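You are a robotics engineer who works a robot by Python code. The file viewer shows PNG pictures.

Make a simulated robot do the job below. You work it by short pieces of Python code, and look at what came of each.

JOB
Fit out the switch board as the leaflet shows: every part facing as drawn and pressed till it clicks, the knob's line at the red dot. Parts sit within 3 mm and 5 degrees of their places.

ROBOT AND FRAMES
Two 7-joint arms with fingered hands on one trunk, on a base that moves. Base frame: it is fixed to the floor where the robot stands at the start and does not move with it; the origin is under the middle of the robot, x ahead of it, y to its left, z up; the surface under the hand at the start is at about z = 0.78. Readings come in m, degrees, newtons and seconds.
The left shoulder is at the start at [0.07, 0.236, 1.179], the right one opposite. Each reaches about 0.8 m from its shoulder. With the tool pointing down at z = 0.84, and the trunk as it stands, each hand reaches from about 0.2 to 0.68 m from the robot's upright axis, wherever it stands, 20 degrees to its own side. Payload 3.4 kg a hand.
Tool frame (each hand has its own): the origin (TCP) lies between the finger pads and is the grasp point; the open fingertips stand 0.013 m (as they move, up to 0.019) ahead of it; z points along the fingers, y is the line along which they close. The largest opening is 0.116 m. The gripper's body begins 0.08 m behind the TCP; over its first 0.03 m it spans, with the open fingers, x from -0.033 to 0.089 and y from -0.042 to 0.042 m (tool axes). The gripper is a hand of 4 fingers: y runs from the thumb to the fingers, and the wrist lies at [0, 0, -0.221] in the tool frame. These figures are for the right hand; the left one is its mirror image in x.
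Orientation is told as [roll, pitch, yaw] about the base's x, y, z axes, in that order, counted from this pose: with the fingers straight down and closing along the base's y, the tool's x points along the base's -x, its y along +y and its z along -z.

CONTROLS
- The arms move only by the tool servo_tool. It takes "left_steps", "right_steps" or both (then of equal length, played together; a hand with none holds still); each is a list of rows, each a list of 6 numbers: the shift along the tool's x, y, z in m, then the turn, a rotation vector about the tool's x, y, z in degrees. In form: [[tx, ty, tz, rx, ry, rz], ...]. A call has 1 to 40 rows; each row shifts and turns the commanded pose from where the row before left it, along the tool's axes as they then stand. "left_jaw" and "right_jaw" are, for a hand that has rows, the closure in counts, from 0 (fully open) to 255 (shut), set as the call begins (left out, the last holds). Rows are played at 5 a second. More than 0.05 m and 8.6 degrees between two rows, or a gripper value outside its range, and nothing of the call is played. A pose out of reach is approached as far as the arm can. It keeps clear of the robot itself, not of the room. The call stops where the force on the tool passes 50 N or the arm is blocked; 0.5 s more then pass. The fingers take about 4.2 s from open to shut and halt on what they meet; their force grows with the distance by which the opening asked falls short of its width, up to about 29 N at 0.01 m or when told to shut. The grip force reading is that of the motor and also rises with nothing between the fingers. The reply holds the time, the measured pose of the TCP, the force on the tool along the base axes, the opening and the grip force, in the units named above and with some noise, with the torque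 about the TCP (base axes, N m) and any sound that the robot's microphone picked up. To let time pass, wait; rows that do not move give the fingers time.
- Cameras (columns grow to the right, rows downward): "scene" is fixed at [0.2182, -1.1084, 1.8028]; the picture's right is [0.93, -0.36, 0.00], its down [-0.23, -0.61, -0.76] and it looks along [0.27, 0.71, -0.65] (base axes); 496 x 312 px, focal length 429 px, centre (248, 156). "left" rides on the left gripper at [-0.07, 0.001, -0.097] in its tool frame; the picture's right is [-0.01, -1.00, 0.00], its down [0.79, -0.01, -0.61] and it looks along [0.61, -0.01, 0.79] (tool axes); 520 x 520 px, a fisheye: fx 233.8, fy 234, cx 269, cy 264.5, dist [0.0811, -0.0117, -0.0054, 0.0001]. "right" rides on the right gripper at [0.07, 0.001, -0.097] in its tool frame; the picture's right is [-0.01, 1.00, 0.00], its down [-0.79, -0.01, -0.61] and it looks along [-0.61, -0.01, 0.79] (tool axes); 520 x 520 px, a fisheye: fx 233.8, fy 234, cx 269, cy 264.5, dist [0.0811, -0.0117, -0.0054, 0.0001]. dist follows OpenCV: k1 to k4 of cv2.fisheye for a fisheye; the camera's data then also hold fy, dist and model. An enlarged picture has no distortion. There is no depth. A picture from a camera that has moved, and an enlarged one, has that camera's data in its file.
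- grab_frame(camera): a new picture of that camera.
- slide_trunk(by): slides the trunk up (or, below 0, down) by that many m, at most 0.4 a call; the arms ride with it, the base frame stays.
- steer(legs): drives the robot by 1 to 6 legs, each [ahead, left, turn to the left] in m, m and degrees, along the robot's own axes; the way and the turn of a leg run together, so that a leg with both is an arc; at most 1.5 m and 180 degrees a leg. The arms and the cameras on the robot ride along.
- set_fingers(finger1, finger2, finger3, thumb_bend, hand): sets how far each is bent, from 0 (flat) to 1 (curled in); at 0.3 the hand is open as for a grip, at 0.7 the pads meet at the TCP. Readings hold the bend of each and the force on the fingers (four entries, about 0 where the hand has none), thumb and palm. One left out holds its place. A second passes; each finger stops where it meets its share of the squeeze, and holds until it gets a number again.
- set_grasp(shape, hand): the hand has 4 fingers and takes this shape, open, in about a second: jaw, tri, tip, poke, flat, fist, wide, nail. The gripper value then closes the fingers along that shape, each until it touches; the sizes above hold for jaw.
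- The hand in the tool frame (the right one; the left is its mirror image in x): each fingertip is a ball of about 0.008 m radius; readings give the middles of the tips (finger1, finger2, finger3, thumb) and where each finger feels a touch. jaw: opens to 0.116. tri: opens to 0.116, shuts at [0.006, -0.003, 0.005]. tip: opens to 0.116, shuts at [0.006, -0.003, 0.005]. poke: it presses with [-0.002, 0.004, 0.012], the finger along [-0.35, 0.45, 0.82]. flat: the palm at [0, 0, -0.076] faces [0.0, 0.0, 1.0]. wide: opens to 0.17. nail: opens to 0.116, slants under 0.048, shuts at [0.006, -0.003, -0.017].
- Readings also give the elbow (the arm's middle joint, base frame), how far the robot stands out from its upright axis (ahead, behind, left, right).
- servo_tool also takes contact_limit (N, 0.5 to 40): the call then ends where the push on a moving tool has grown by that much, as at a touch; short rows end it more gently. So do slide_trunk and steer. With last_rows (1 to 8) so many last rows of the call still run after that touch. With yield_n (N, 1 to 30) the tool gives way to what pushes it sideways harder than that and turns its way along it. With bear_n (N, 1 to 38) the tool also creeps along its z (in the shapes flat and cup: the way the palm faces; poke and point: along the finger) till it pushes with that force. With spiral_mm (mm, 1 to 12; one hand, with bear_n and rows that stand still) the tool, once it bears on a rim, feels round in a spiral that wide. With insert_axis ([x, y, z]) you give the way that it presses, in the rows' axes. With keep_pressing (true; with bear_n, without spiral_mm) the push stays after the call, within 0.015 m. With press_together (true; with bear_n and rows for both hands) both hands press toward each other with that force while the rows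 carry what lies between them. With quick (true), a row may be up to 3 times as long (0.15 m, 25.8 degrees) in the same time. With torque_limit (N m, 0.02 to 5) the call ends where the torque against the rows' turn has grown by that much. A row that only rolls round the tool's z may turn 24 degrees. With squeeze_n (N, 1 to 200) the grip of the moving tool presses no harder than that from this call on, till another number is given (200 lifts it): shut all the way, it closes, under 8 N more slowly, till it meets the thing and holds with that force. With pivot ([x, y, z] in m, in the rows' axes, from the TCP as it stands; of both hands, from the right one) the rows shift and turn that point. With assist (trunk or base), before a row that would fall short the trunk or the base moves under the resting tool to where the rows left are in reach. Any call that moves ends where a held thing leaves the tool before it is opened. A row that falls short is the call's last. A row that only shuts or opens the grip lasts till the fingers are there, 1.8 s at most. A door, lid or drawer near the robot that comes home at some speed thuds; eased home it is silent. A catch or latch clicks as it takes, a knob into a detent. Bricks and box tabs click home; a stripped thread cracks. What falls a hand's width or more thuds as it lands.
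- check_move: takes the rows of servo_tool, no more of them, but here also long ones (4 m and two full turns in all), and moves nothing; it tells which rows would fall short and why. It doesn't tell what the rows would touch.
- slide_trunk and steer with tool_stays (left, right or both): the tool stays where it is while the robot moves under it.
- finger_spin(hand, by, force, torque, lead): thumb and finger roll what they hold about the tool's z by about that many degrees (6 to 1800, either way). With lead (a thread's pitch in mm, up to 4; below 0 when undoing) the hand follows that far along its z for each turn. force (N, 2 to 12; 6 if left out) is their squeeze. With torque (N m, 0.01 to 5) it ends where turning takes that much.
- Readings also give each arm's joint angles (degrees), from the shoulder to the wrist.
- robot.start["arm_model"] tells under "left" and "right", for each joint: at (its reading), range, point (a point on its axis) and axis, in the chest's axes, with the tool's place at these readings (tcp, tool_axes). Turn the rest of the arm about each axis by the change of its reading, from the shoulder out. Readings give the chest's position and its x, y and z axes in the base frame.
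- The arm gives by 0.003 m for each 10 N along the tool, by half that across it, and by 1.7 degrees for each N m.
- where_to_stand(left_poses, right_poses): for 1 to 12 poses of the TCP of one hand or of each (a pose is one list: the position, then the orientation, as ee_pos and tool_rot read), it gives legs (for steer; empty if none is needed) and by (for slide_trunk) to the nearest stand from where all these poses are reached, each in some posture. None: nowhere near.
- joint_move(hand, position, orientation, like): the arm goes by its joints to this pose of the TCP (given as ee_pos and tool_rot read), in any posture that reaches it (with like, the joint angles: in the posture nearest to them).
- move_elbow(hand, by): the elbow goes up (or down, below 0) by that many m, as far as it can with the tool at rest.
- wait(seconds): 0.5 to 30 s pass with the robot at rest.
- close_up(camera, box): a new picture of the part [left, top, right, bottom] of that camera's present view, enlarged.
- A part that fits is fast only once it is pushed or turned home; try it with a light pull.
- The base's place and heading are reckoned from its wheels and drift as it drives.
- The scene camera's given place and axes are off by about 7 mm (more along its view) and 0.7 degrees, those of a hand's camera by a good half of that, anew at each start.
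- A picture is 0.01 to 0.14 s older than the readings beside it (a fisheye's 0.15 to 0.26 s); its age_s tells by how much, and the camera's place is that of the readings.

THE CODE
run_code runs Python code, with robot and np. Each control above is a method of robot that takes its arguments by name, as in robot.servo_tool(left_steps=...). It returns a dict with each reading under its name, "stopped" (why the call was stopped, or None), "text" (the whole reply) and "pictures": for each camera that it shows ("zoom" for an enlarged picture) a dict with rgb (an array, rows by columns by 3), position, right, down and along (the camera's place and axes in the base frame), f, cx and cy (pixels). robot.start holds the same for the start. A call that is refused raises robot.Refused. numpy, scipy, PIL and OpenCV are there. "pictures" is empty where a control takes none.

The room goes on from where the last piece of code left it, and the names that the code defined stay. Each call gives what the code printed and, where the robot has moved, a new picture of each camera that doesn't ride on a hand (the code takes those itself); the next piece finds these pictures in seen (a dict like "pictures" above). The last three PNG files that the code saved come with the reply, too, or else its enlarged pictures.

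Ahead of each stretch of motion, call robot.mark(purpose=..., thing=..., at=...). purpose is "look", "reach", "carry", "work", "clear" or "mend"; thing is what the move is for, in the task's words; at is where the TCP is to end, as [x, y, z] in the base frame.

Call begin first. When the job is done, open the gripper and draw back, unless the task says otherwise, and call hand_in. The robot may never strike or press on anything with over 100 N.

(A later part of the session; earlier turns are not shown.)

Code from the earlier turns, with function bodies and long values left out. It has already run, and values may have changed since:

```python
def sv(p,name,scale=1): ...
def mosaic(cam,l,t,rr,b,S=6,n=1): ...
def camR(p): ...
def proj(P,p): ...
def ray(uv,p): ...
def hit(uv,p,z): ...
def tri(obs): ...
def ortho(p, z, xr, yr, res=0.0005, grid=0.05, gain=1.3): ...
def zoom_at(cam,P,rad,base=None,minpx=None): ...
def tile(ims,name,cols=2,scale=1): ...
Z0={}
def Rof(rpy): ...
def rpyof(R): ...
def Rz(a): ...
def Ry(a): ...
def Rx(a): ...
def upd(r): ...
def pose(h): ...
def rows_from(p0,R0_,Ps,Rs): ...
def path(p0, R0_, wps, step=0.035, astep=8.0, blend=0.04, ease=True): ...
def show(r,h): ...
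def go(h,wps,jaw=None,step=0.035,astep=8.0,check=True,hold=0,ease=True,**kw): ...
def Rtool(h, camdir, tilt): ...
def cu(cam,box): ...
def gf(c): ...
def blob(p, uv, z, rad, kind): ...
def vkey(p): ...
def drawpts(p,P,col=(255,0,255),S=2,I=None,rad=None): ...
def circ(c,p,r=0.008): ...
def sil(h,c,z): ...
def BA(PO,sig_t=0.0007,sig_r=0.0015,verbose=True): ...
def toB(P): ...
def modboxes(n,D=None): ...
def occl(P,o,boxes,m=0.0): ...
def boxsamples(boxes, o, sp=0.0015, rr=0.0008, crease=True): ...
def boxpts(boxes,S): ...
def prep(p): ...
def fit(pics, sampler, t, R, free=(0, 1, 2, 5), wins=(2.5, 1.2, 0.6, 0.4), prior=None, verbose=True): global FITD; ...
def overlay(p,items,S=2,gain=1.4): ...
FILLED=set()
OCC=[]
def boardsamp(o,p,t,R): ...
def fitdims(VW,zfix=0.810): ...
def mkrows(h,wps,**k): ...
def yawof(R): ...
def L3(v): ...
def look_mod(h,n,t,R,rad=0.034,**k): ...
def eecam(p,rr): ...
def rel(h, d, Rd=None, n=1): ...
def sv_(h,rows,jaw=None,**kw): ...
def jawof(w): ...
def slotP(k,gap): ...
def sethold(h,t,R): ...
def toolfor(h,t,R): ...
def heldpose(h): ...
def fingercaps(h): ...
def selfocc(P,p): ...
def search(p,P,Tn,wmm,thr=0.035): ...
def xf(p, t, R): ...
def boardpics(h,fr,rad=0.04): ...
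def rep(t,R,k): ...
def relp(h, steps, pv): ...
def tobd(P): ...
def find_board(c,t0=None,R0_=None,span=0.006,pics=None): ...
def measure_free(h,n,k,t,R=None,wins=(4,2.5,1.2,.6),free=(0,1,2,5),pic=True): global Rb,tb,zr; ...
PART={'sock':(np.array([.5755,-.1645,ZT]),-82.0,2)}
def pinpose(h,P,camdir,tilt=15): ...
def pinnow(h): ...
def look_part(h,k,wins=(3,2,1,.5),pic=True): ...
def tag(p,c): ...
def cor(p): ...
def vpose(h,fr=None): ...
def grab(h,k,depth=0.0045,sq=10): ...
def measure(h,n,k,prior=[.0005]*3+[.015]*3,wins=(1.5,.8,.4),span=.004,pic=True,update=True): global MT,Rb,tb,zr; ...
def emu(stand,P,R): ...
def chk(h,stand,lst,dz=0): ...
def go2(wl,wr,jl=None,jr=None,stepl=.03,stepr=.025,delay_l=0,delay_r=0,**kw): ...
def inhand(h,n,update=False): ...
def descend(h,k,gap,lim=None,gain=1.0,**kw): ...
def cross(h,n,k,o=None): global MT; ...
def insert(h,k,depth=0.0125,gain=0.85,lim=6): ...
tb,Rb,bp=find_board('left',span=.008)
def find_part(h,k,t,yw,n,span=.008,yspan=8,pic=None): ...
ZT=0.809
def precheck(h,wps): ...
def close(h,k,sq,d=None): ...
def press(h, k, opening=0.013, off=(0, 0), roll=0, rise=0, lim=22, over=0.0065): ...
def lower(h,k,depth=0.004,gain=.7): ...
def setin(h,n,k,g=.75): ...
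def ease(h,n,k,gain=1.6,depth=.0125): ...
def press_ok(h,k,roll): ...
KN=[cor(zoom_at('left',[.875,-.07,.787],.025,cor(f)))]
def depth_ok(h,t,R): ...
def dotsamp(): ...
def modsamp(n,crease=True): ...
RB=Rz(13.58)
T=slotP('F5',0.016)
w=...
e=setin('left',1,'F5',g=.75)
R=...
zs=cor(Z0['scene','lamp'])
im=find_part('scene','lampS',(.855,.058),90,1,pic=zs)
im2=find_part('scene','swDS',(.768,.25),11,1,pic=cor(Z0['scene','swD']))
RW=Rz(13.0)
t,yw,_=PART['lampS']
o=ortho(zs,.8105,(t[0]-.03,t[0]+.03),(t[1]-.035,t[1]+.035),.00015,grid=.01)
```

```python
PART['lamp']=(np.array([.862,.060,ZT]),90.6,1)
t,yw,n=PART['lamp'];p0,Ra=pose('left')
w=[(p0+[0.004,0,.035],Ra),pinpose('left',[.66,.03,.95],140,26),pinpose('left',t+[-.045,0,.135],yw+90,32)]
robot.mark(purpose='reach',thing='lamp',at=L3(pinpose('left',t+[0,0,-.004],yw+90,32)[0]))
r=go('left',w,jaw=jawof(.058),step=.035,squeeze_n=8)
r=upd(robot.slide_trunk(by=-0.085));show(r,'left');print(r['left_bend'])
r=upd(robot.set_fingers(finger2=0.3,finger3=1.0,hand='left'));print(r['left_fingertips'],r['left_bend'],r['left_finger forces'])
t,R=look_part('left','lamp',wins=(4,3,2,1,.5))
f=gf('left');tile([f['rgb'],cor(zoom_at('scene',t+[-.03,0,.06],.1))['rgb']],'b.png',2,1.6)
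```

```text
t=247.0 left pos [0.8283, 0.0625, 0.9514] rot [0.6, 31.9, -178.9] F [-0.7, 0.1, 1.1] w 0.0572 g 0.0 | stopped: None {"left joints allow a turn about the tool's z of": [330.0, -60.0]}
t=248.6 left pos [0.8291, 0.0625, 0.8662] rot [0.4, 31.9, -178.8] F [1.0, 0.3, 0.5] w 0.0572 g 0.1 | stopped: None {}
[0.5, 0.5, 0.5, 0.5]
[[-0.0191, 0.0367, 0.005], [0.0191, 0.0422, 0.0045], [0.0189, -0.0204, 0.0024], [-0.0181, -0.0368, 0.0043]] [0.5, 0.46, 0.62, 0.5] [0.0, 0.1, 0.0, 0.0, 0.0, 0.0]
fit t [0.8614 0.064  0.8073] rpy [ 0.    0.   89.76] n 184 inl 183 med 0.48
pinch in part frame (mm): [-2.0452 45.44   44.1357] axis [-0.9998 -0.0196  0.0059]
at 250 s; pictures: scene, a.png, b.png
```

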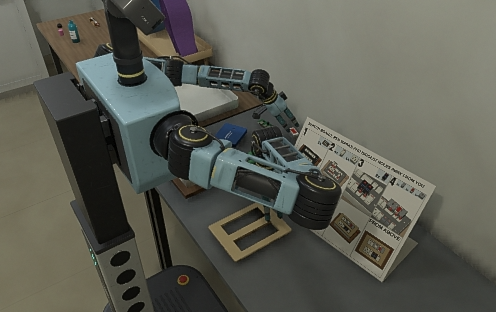

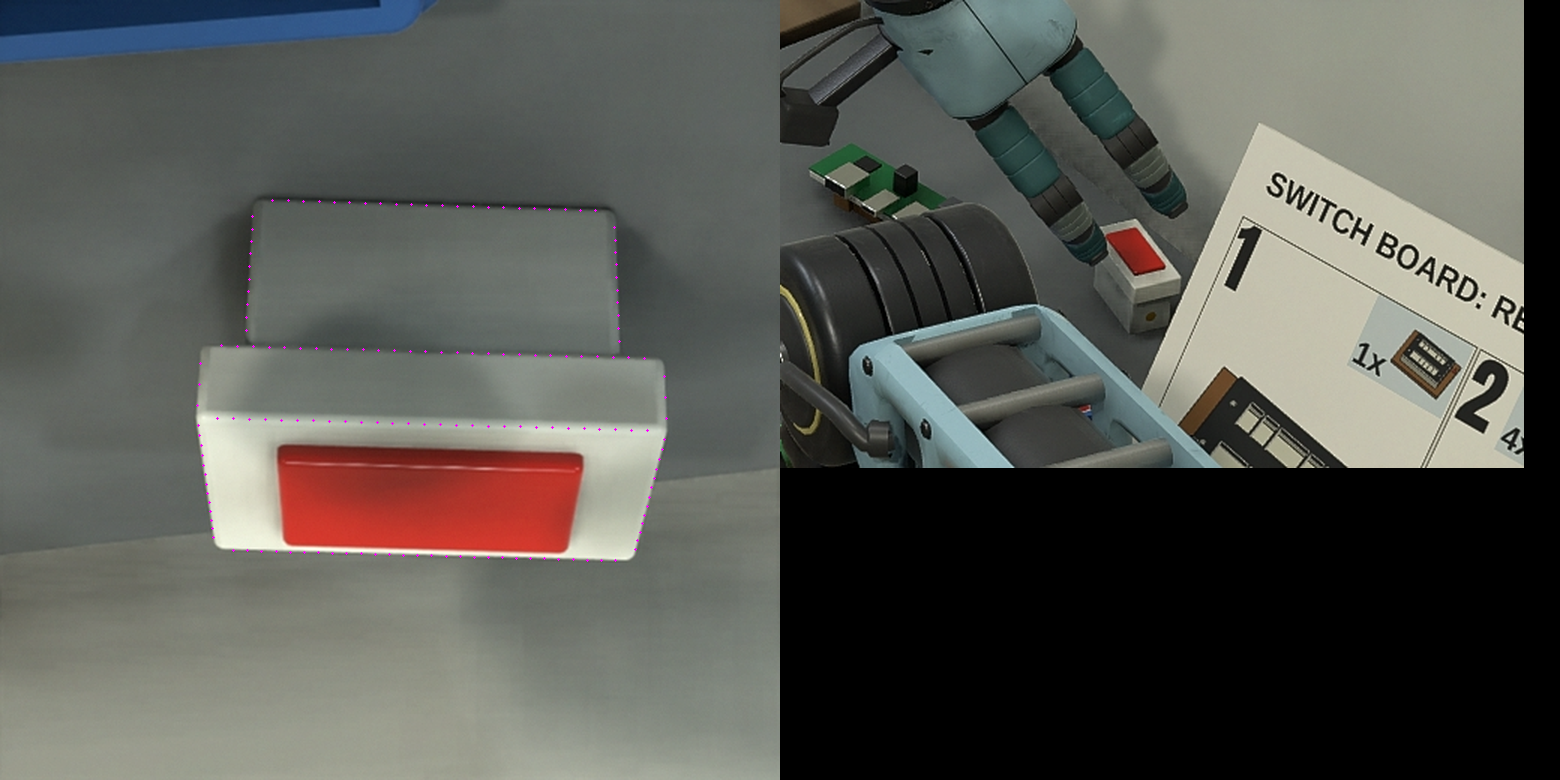

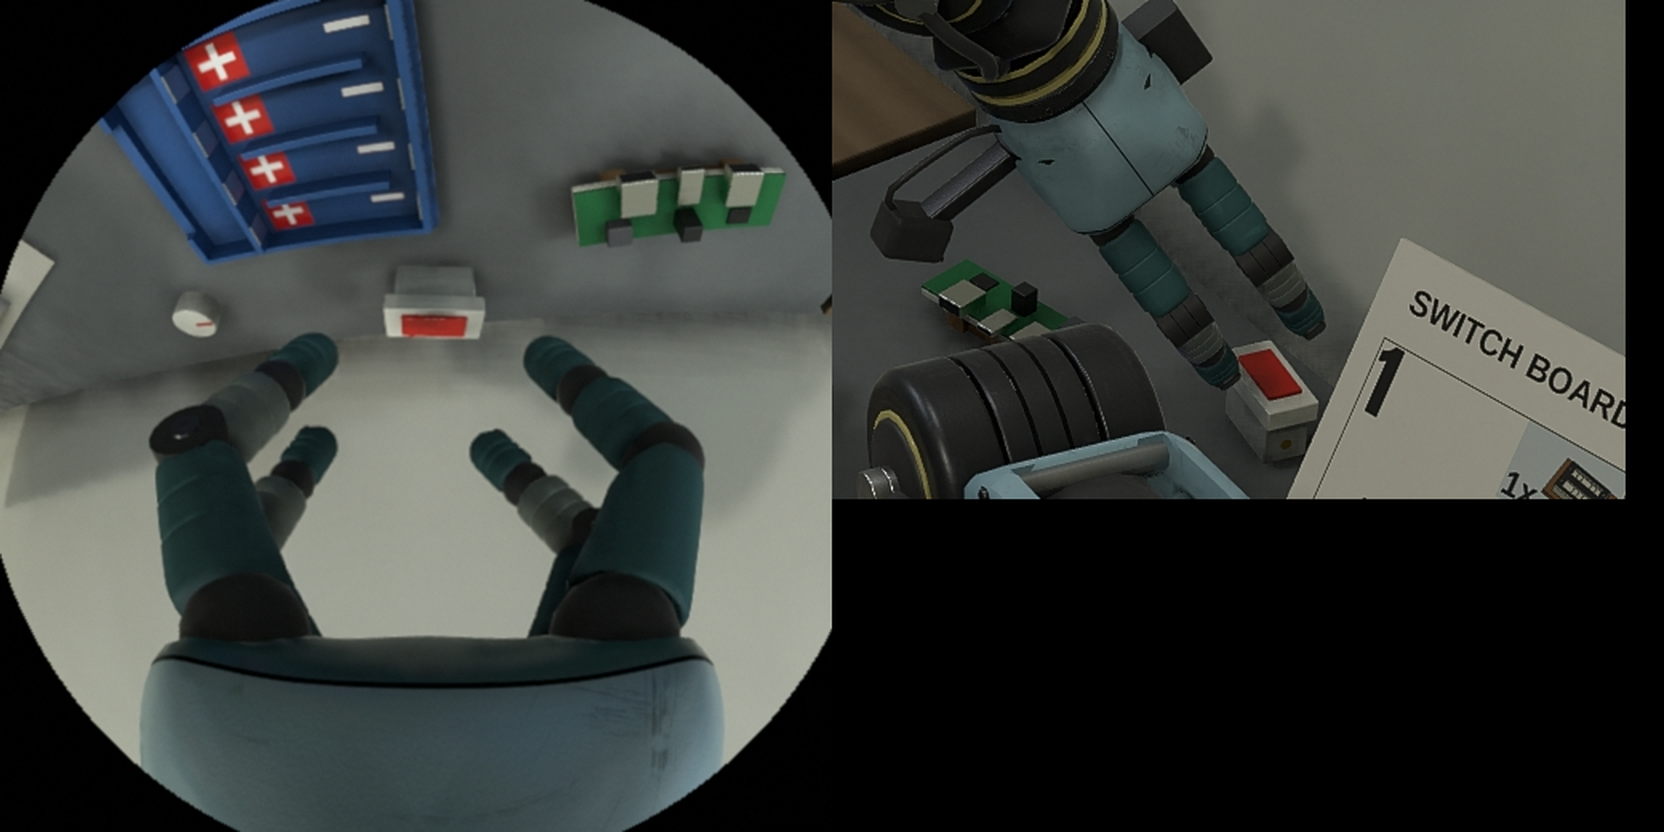

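```python
z=cor(zoom_at('left',np.array([.862,.060,ZT])-[0,0,.012],0.038,cor(f)))
Rw=Rz(13.6);print('edge',[Rw.T@hit(np.array(uv)/1.5,z,t[2]-.029) for uv in [(0,555),(779,468)]],'lamp',Rw.T@t)
KN.append(cor(zoom_at('left',[.875,-.07,.787],.025,cor(f))))
t,yw,n=PART['lamp']
r=go('left',[pinpose('left',t+[-.014,0,.018],yw+90,32)],step=.006,contact_limit=4)
print(r['left_fingertips'],r['left_bend'],r['left_finger forces'])
t,R=look_part('left','lamp')
p,Rt=pose('left');print('tips u - lamp u',[(Rw.T@(p+Rt@np.array(q)-t))[0].round(4) for q in r['left_fingertips']])
f=gf('left');tile([f['rgb'],cor(zoom_at('scene',t+[-.03,0,.06],.1))['rgb']],'b.png',2,1.6)
```

```text
edge [array([ 0.8938, -0.2101,  0.7783]), array([ 0.8948, -0.1041,  0.7783])] lamp [ 0.8523 -0.1404  0.8073]
t=253.2 left pos [0.8595, 0.0644, 0.8408] rot [-0.1, 31.9, 179.7] F [0.5, -0.1, 0.5] w 0.0588 g 0.1 | stopped: None {"left joints allow a turn about the tool's z of": [310.0, -70.0]}
[[-0.0191, 0.0367, 0.005], [0.0189, 0.0473, 0.0061], [0.0201, 0.0165, -0.024], [-0.0181, -0.0368, 0.0043]] [0.5, 0.43, 0.9, 0.5] [0.0, 0.0, 0.0, 0.0, 0.0, 0.1]
fit t [0.8607 0.0643 0.8078] rpy [ 0.    0.   89.22] n 181 inl 181 med 0.14
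pinch in part frame (mm): [-0.0364 14.7367 18.7366] axis [-1.     -0.0092 -0.0015]
tips u - lamp u [np.float64(-0.0232), np.float64(0.0062), np.float64(-0.0009), np.float64(-0.0051)]
at 253 s; pictures: scene, a.png, b.png
```

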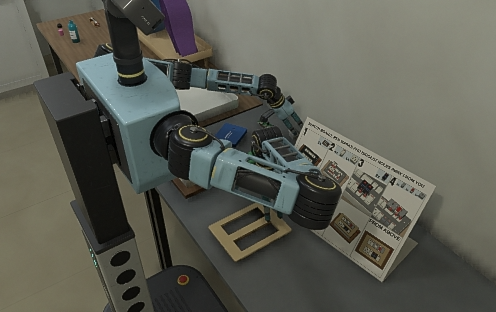

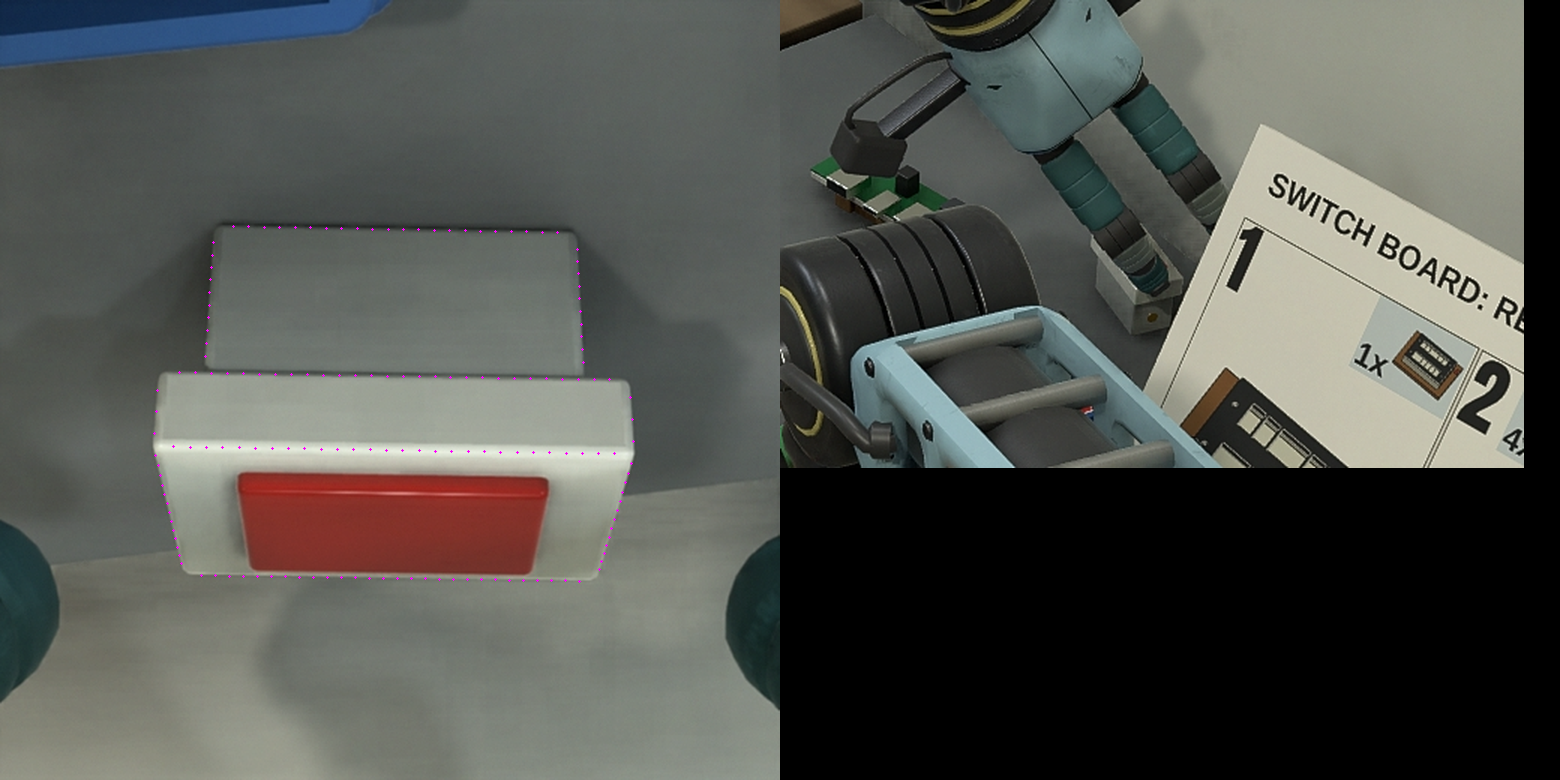

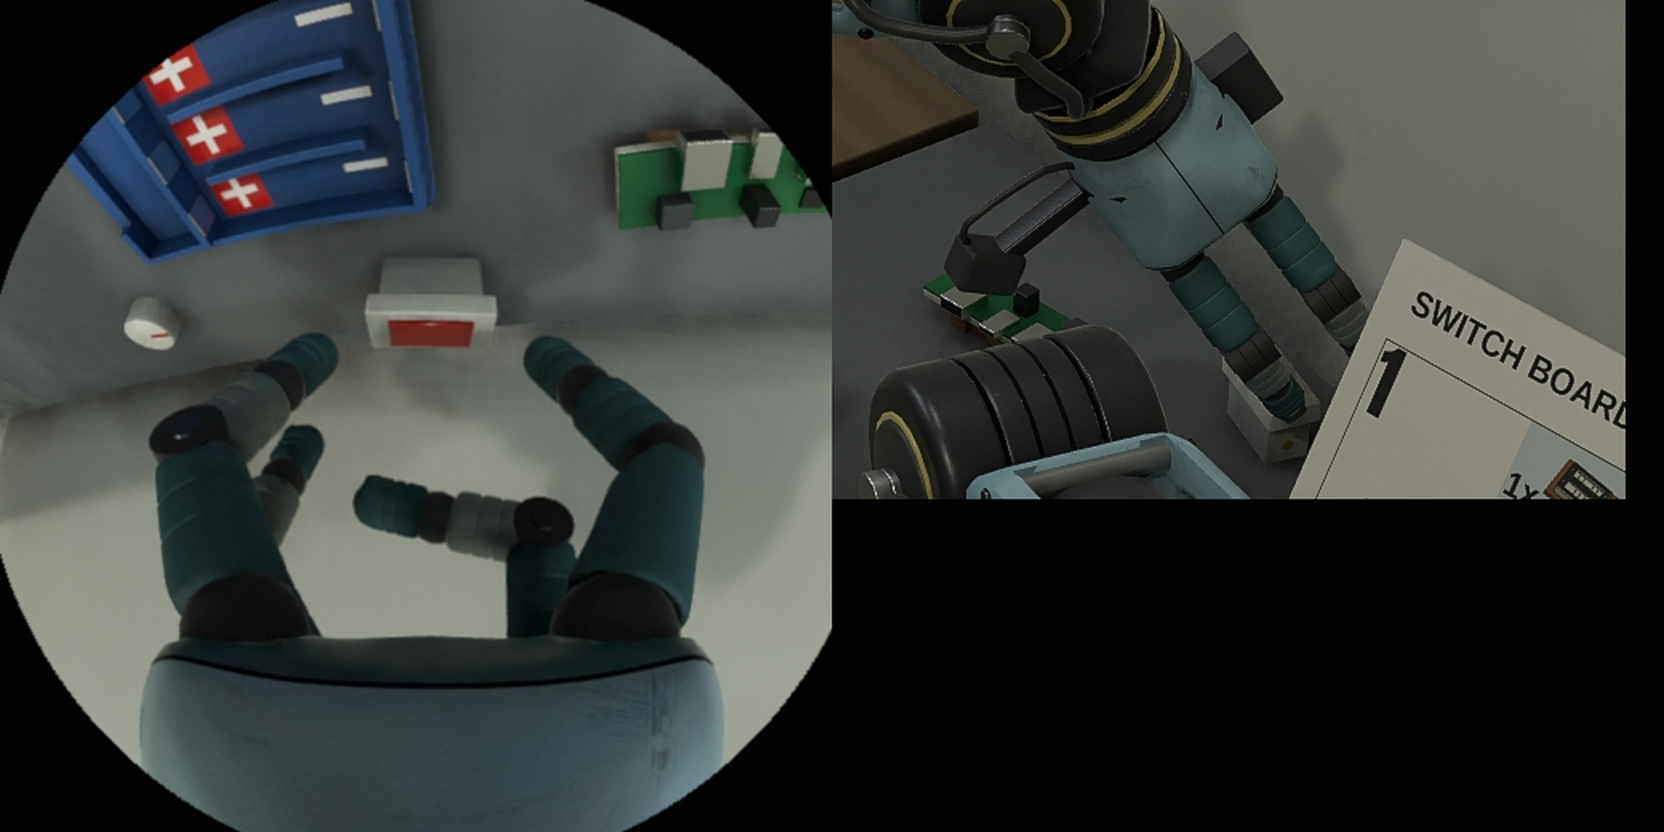

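```python
t,yw,n=PART['lamp']
r=go('left',[pinpose('left',t+[-.001,0,-.0035],yw+90,32)],step=.006,contact_limit=4)
t,R=look_part('left','lamp');e=R.T@(pinnow('left')-t)*1000
if abs(e[1])<3 and -6<e[2]<-1.8:
    r=upd(robot.set_fingers(finger1=0.7,thumb_bend=0.7,hand='left'));show(r,'left');print(r['left_fingertips'],r['left_bend'],r['left_finger forces'])
    t,R=look_part('left','lamp')
```

```text
t=255.0 left pos [0.8739, 0.0641, 0.8171] rot [0.2, 32.3, 179.2] F [-0.5, 0.2, -0.3] w 0.0588 g 0.0 | stopped: None {"left joints allow a turn about the tool's z of": [300.0, -70.0]}
fit t [0.8609 0.0638 0.808 ] rpy [ 0.    0.   89.38] n 184 inl 175 med 0.42
pinch in part frame (mm): [ 0.4595  0.4417 -5.2974] axis [-1.      0.0051  0.003 ]
t=256.4 left pos [0.8737, 0.0644, 0.8175] rot [0.2, 32.3, 179.2] F [-0.4, 0.1, 1.0] w 0.0426 g 3.6 | stopped: None {'left_mean force': [0.1, 0.08, 0.29], 'left_touch': [[-0.0191, 0.0282, 0.0066], None, None, [-0.0185, -0.0169, 0.0081]], 'right_mean force': [0.07, -0.18, -0.11]}
[[-0.0188, 0.0334, 0.0083], [0.0189, 0.0473, 0.0061], [0.0198, 0.0208, -0.041], [-0.0175, -0.0244, 0.0064]] [0.52, 0.43, 1.0, 0.63] [3.1, 0.0, 0.0, 0.0, 3.3, 0.1]
fit t [0.8612 0.0669 0.8079] rpy [ 0.    0.   89.83] n 137 inl 129 med 0.27
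pinch in part frame (mm): [-2.3254  0.8507 -4.8074] axis [-0.9999  0.0129  0.003 ]
at 256 s; pictures: scene, a.png
```

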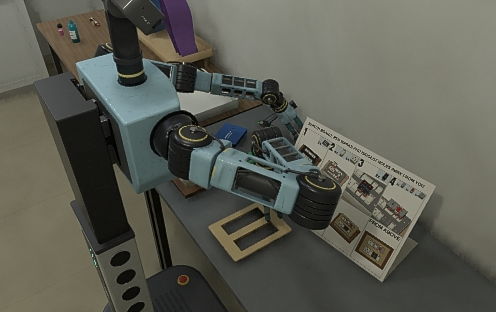

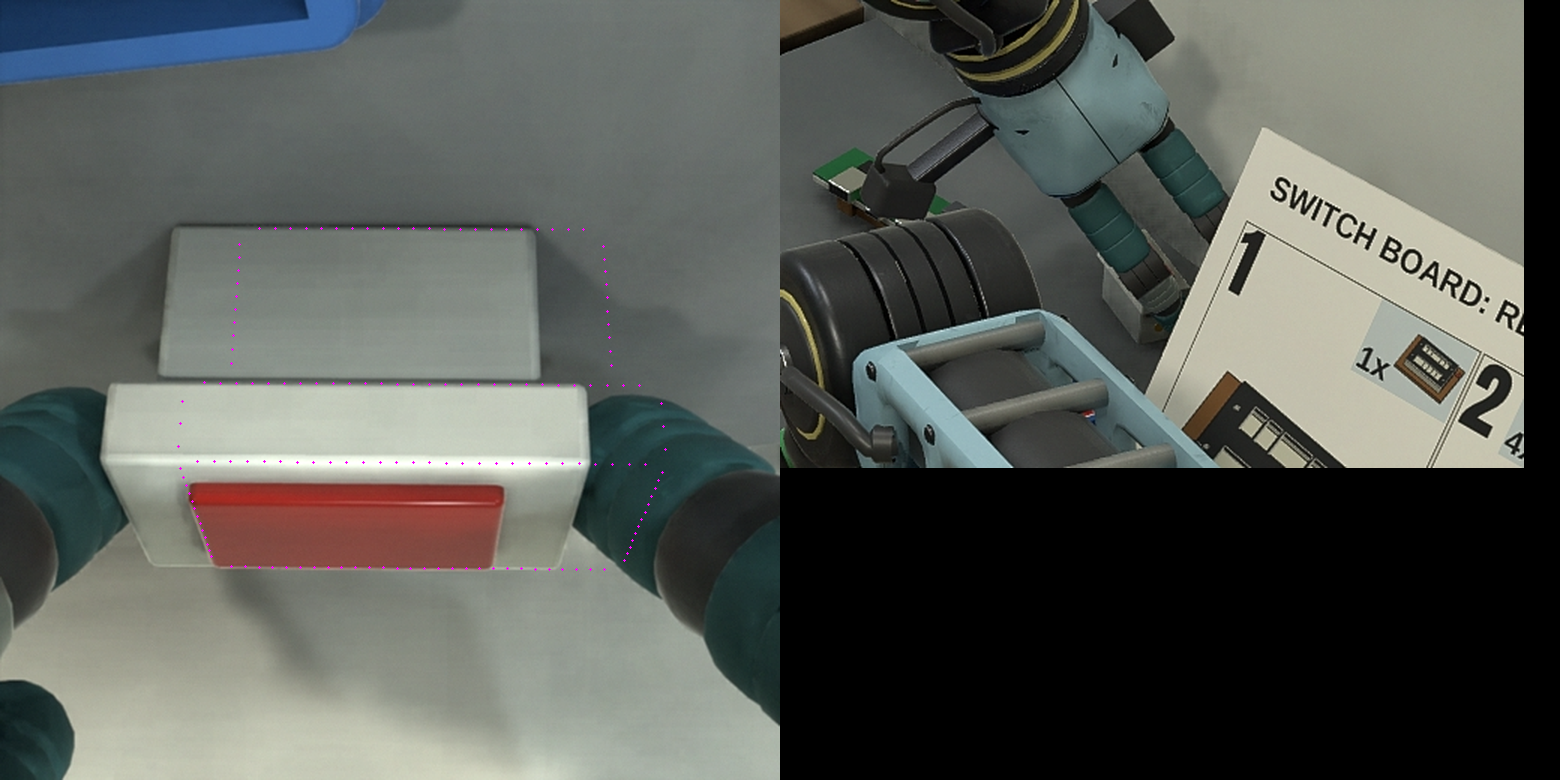

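```python
r=upd(robot.wait(seconds=0.5));show(r,'left');print(r['left_fingertips'],r['left_bend'],r['left_finger forces'])
t,yw,n=PART['lamp'];PART['lamp']=(np.array([.861,.0592,.808]),89.4,1)
t,R=look_part('left','lamp')
p,Rt=pose('left')
for i in (0,3): print('tip in part frame',R.T@(p+Rt@np.array(r['left_fingertips'][i])-t)*1000,'touch',R.T@(p+Rt@np.array(r['left_touch'][i])-t)*1000)
```

```text
t=256.9 left pos [0.8737, 0.0643, 0.8174] rot [0.2, 32.3, 179.2] F [0.1, 0.2, 1.5] w 0.0423 g 4.1 | stopped: None {'left_mean force': [0.26, -0.26, 0.84], 'left_touch': [[-0.0189, 0.0283, 0.0076], None, None, [-0.0179, -0.0167, 0.0078]], 'right_mean force': [-0.26, -0.13, -0.07]}
[[-0.0188, 0.0334, 0.0083], [0.0189, 0.0473, 0.0061], [0.0198, 0.0208, -0.041], [-0.0179, -0.0227, 0.0079]] [0.52, 0.43, 1.0, 0.63] [3.6, 0.1, 0.0, 0.1, 3.6, 0.0]
fit t [0.8611 0.0591 0.8079] rpy [ 0.   0.  89.7] n 159 inl 151 med 0.13
pinch in part frame (mm): [ 5.3421  0.7832 -4.8739] axis [-0.9999  0.0105  0.003 ]
tip in part frame [-28.0841  -0.7981  -7.4579] touch [-22.978   -0.3932  -6.9347]
tip in part frame [28.0092 -1.9345 -6.8044] touch [22.0104 -1.8181 -6.7022]
at 257 s; pictures: scene, a.png
```

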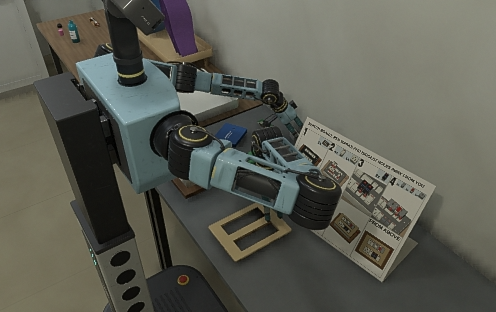

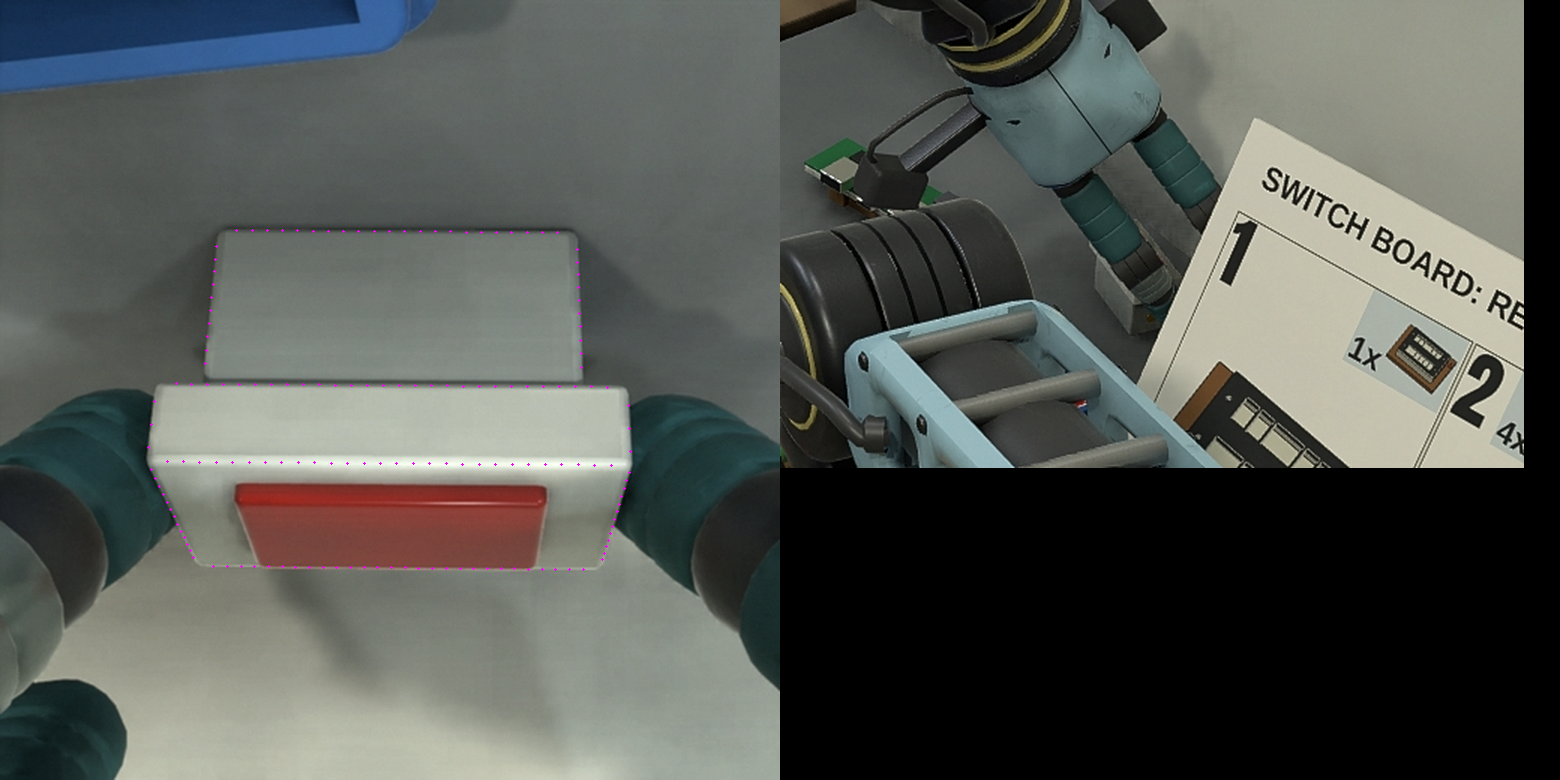

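```python
sethold('left',t,R);THING='lamp'
T=slotP('F4',0.017)
w=[toolfor('left',t+[-.035,0.0,0.05],R),toolfor('left',t+[-.12,-.01,0.095],Rz(72)),toolfor('left',T+[0.03,0.007,0.02],Rz(16)),toolfor('left',T+[0,0,0.012],RB),toolfor('left',T,RB)]
robot.mark(purpose='carry',thing='lamp',at=L3(w[-1][0]-[0,0,0.028]))
r=sv_('left',relp('left',[(np.array([0,0,.004]),[0,0,0]),(np.array([-.003,0,.008]),[0,0,0]),(np.array([-.008,0,.011]),[0,0,0])],t))
if inhand('left',1,update=True):
    r=go('left',w,step=0.022,astep=6);print(r['left_fingertips'],r['left_finger forces'])
    if not r['stopped']:
        inhand('left',1,update=True);t,R=measure('left',1,'F4',span=.006)
```

```text
t=257.9 left pos [0.8655, 0.0635, 0.8303] rot [0.2, 32.3, 179.3] F [0.1, 0.7, 0.0] w 0.0423 g 3.5 | stopped: None {'left_touch': [[-0.0189, 0.0279, 0.0071], None, None, [-0.0179, -0.0169, 0.0077]], "left joints allow a turn about the tool's z of": [310.0, -70.0]}
in-hand change mm [ 0.2079 -0.3145 -0.521 ] deg [ 0.2303  0.5888 -0.547 ] [3.5, 0.0, 0.1, 0.1, 3.5, 0.1]
t=262.6 left pos [0.4963, -0.0073, 0.894] rot [0.2, 32.6, 103.3] F [0.6, 0.6, 0.3] w 0.0423 g 3.5 | stopped: None {'left_touch': [[-0.0191, 0.0283, 0.0069], None, None, [-0.0174, -0.0166, 0.0084]], "left joints allow a turn about the tool's z of": [230.0, -110.0]}
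[[-0.0188, 0.0334, 0.0083], [0.019, 0.0482, 0.0049], [0.019, 0.0226, -0.0406], [-0.0184, -0.0241, 0.0077]] [3.4, 0.0, 0.1, 0.1, 3.5, 0.1]
in-hand change mm [-0.0114  0.8048  0.3368] deg [-0.453  -0.2645  0.319 ] [3.4, 0.0, 0.1, 0.1, 3.5, 0.1]
fit t [0.4478 0.0273 0.8368] rpy [ 0.09 -0.12 13.71] n 473 inl 433 med 0.5
   bottom off slot (mm) [-1.25    1.872  18.4464] rot [-0.6157  0.4441 -0.1381]
fit t [0.4886 0.0042 0.8865] rpy [-0.8   0.57 13.34] n 158 inl 156 med 0.06
   bottom off slot (mm) [-1.2673  1.904  18.5362] rot [-0.7962  0.5675 -0.2383]
at 263 s; pictures: scene, a.png
```

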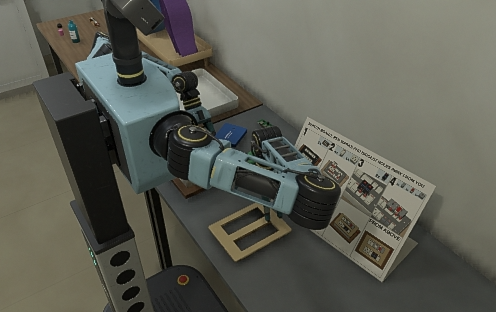

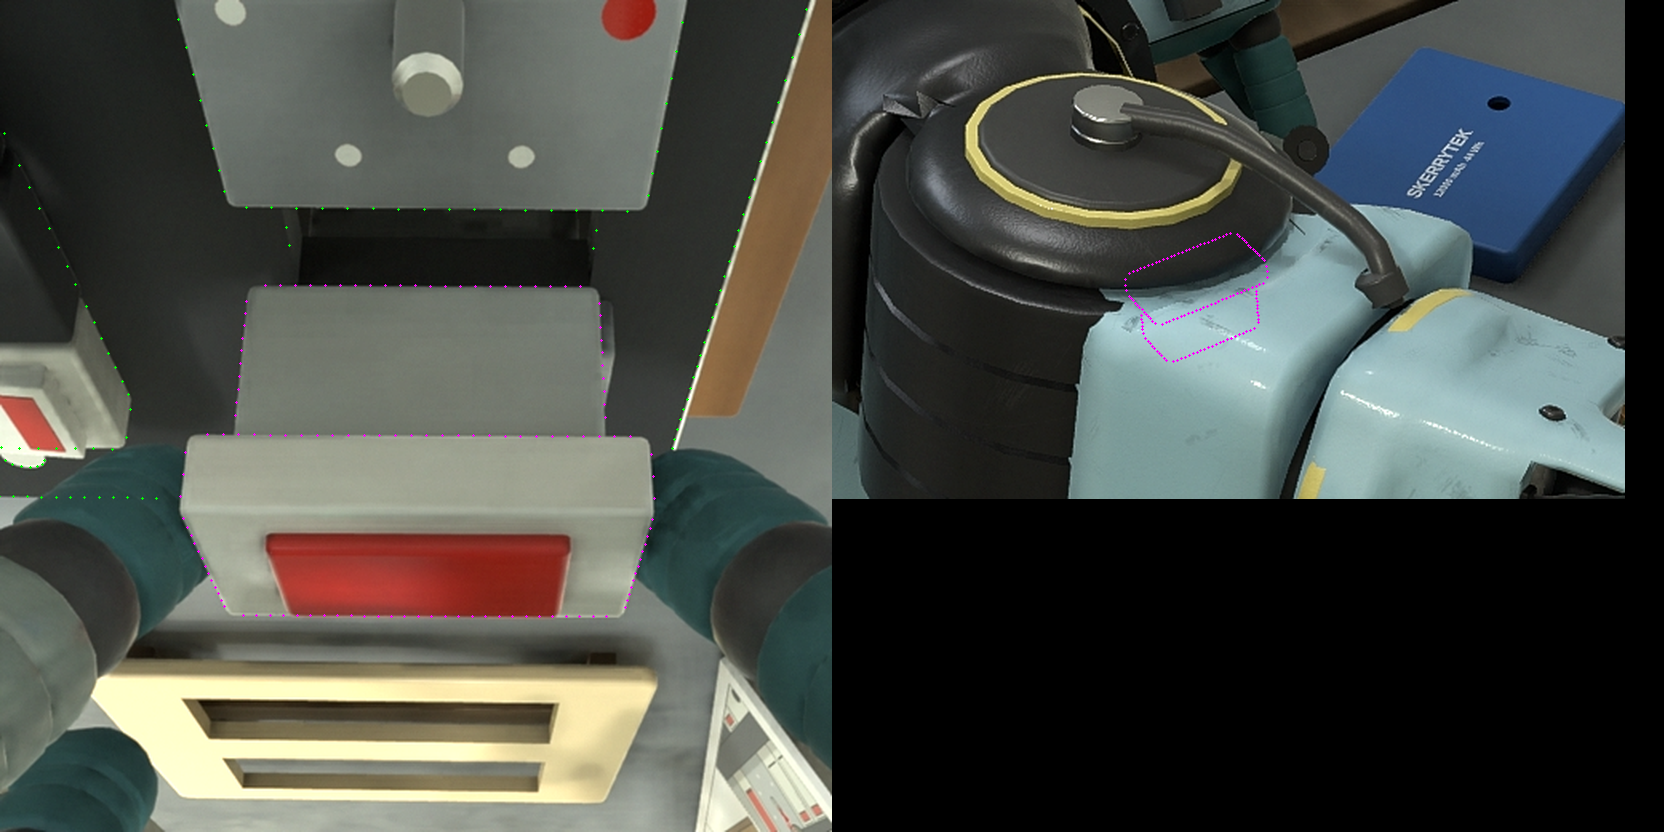

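```python
COVL=[cor(zoom_at('left',P,.06,cor(gf('left')))) for P in ([.49,-.26,.79],[.59,-.24,.79])]
ZSH2=xf(cor(zoom_at('left',slotP('F3',-.016),.012,cor(gf('left')))),tb,Rb)
r=descend('left','F4',0.005,gain=.75,lim=4)
t,R=measure('left',1,'F4',span=.005)
if np.abs(MT[2][:2]).max()<.002 and not r['stopped']:
    r=insert('left','F4',gain=.75,lim=4,depth=.011)
    t,R=measure('left',1,'F4',span=.005)
tile([c['rgb'] for c in COVL],'b.png',2,1.6)
```

```text
t=263.7 left pos [0.4992, -0.0111, 0.8799] rot [0.3, 31.4, 103.3] F [-0.2, 0.4, -0.3] w 0.0423 g 3.8 | stopped: None {'left_touch': [[-0.0184, 0.0277, 0.0072], None, None, [-0.0177, -0.0168, 0.0084]], "left joints allow a turn about the tool's z of": [230.0, -110.0]}
fit t [0.4493 0.0261 0.8377] rpy [ 0.21  0.18 13.7 ] n 331 inl 316 med 0.31
   bottom off slot (mm) [-0.6386 -0.1759  4.0247] rot [ 0.2888  0.3494 -0.2785]
fit t [0.4896 0.0016 0.8719] rpy [ 0.6  -0.35 14.26] n 123 inl 118 med 0.23
   bottom off slot (mm) [-0.4046 -0.1322  3.9319] rot [ 0.6014 -0.3478  0.6823]
t=265.2 left pos [0.4986, -0.0113, 0.8734] rot [0.3, 31.4, 102.7] F [0.2, 0.0, 0.0] w 0.0423 g 3.4 | stopped: stopped in row 5 (left hand): the force on the tool changed by as much as was asked; the commanded pose now lies on the row's line, as far along as the tool got {'left_touch': [[-0.0187, 0.0277, 0.0078], None, None, [-0.0178, -0.017, 0.0069]], "left joints allow a turn about the tool's z of": [230.0, -120.0], 'stopped in row 5 (left hand)': "the force on the tool changed by as much as was asked; the commanded pose now lies on the row's line, as far along as the tool got"}
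fit t [0.4479 0.0268 0.8377] rpy [ 0.13  0.15 13.51] n 314 inl 288 med 0.3
   bottom off slot (mm) [ 0.4974 -0.9927 -2.5694] rot [ 0.682  -0.3234  0.2663]
fit t [0.4905 0.001  0.8661] rpy [ 1.76 -0.6  13.09] n 116 inl 111 med 0.15
   bottom off slot (mm) [ 0.4434 -0.3573 -1.8392] rot [ 1.7544 -0.6053 -0.4767]
at 265 s; pictures: scene, a.png, b.png
```

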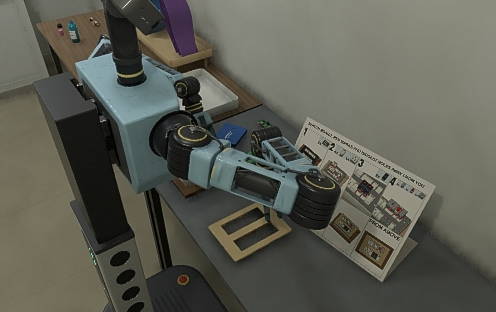

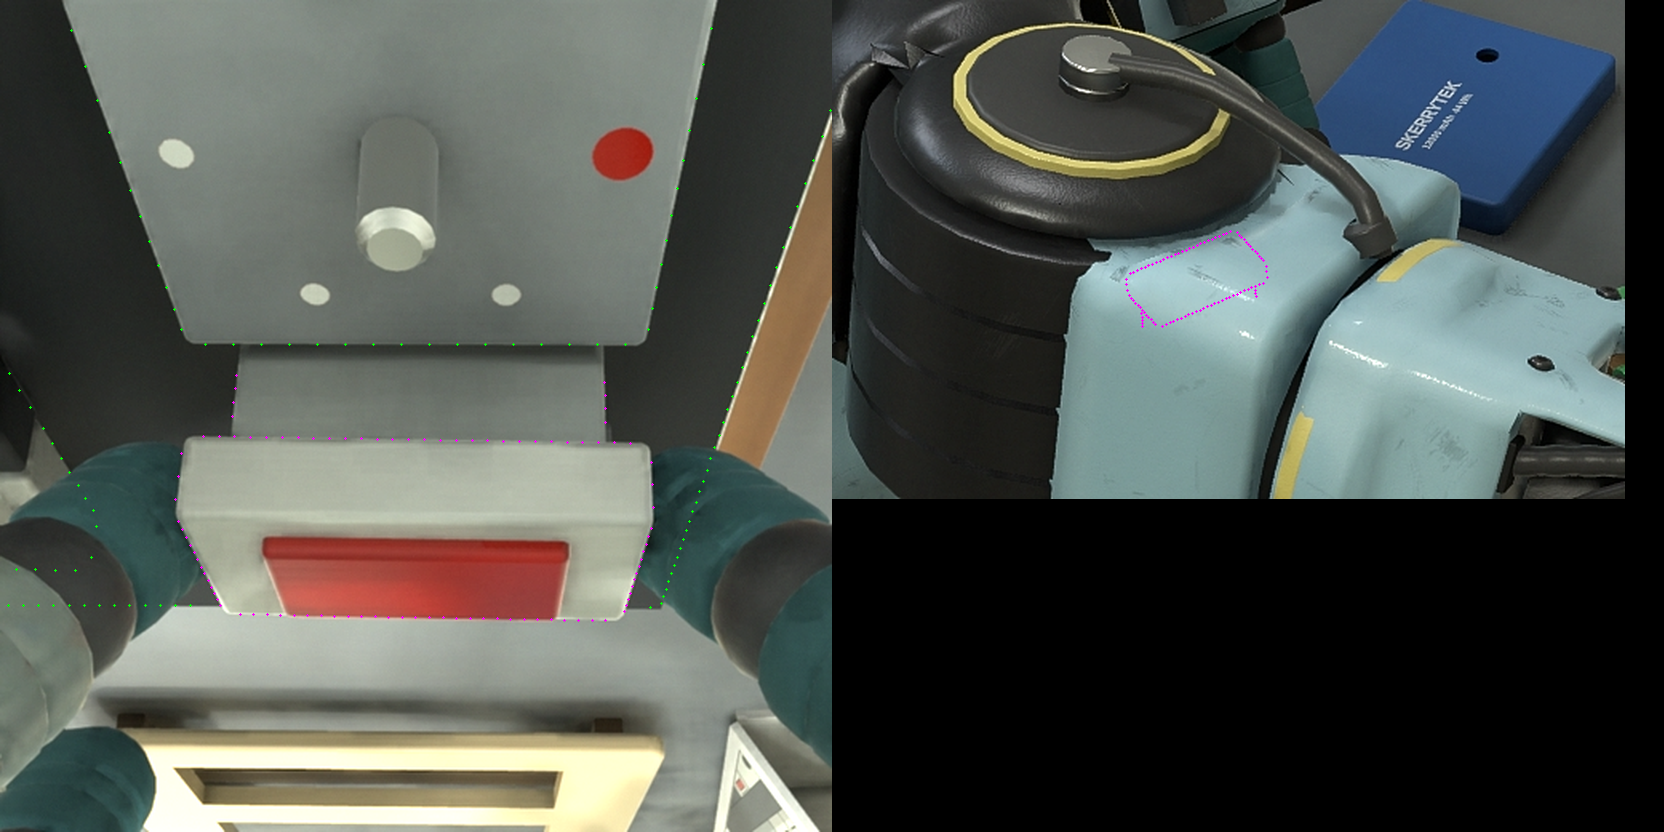

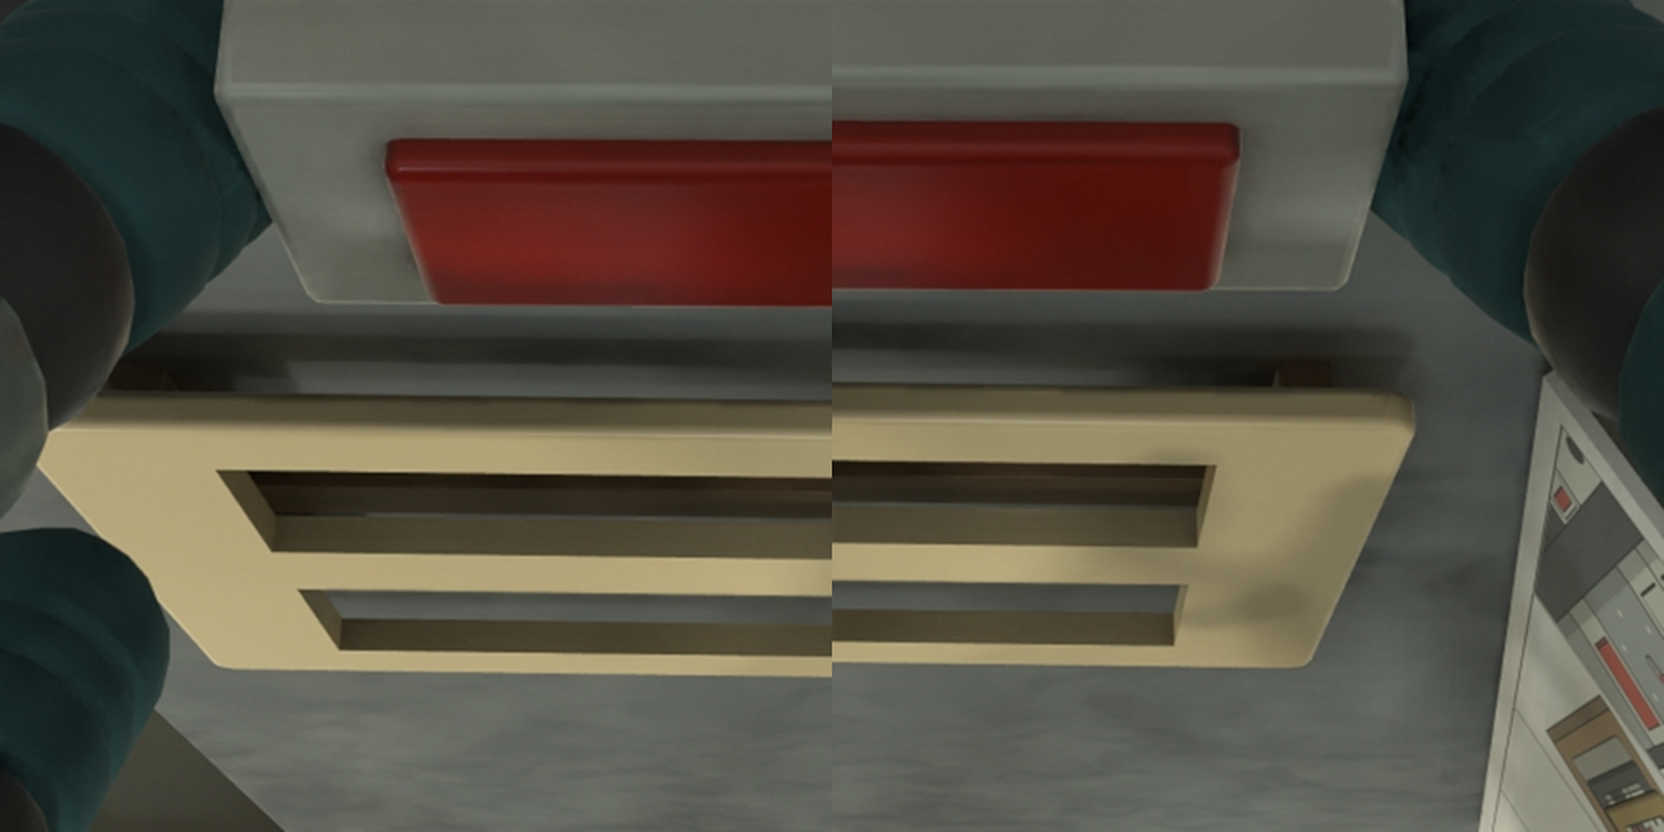

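```python
c=RB@np.array([-.0004,.0007,0])
r=sv_('left',relp('left',[(c+[0,0,-z],[0,0,0]) for z in (0,.001,.003,.006,.009)],t),contact_limit=4.5)
t,R=measure('left',1,'F4',span=.005)
```

```text
t=267.0 left pos [0.4965, -0.0093, 0.8667] rot [0.4, 31.4, 102.8] F [-1.8, -1.3, -0.9] w 0.0418 g 3.7 | stopped: stopped in row 5 (left hand): the force on the tool changed by as much as was asked; the commanded pose now lies on the row's line, as far along as the tool got {'left_touch': [[-0.018, 0.0285, 0.0066], None, None, [-0.0171, -0.0171, 0.0047]], "left joints allow a turn about the tool's z of": [230.0, -120.0], 'stopped in row 5 (left hand)': "the force on the tool changed by as much as was asked; the commanded pose now lies on the row's line, as far along as the tool got"}
fit t [0.4471 0.0275 0.8381] rpy [ 0.07  0.05 13.58] n 330 inl 301 med 0.33
   bottom off slot (mm) [-0.6744  1.1098 -9.0647] rot [ 1.8106 -0.4177 -0.4962]
fit t [0.489  0.0034 0.8604] rpy [ 0.24  2.18 14.  ] n 83 inl 75 med 0.83
   bottom off slot (mm) [-1.836   1.595  -7.5878] rot [0.232  2.1833 0.4167]
at 267 s; pictures: scene, a.png
```

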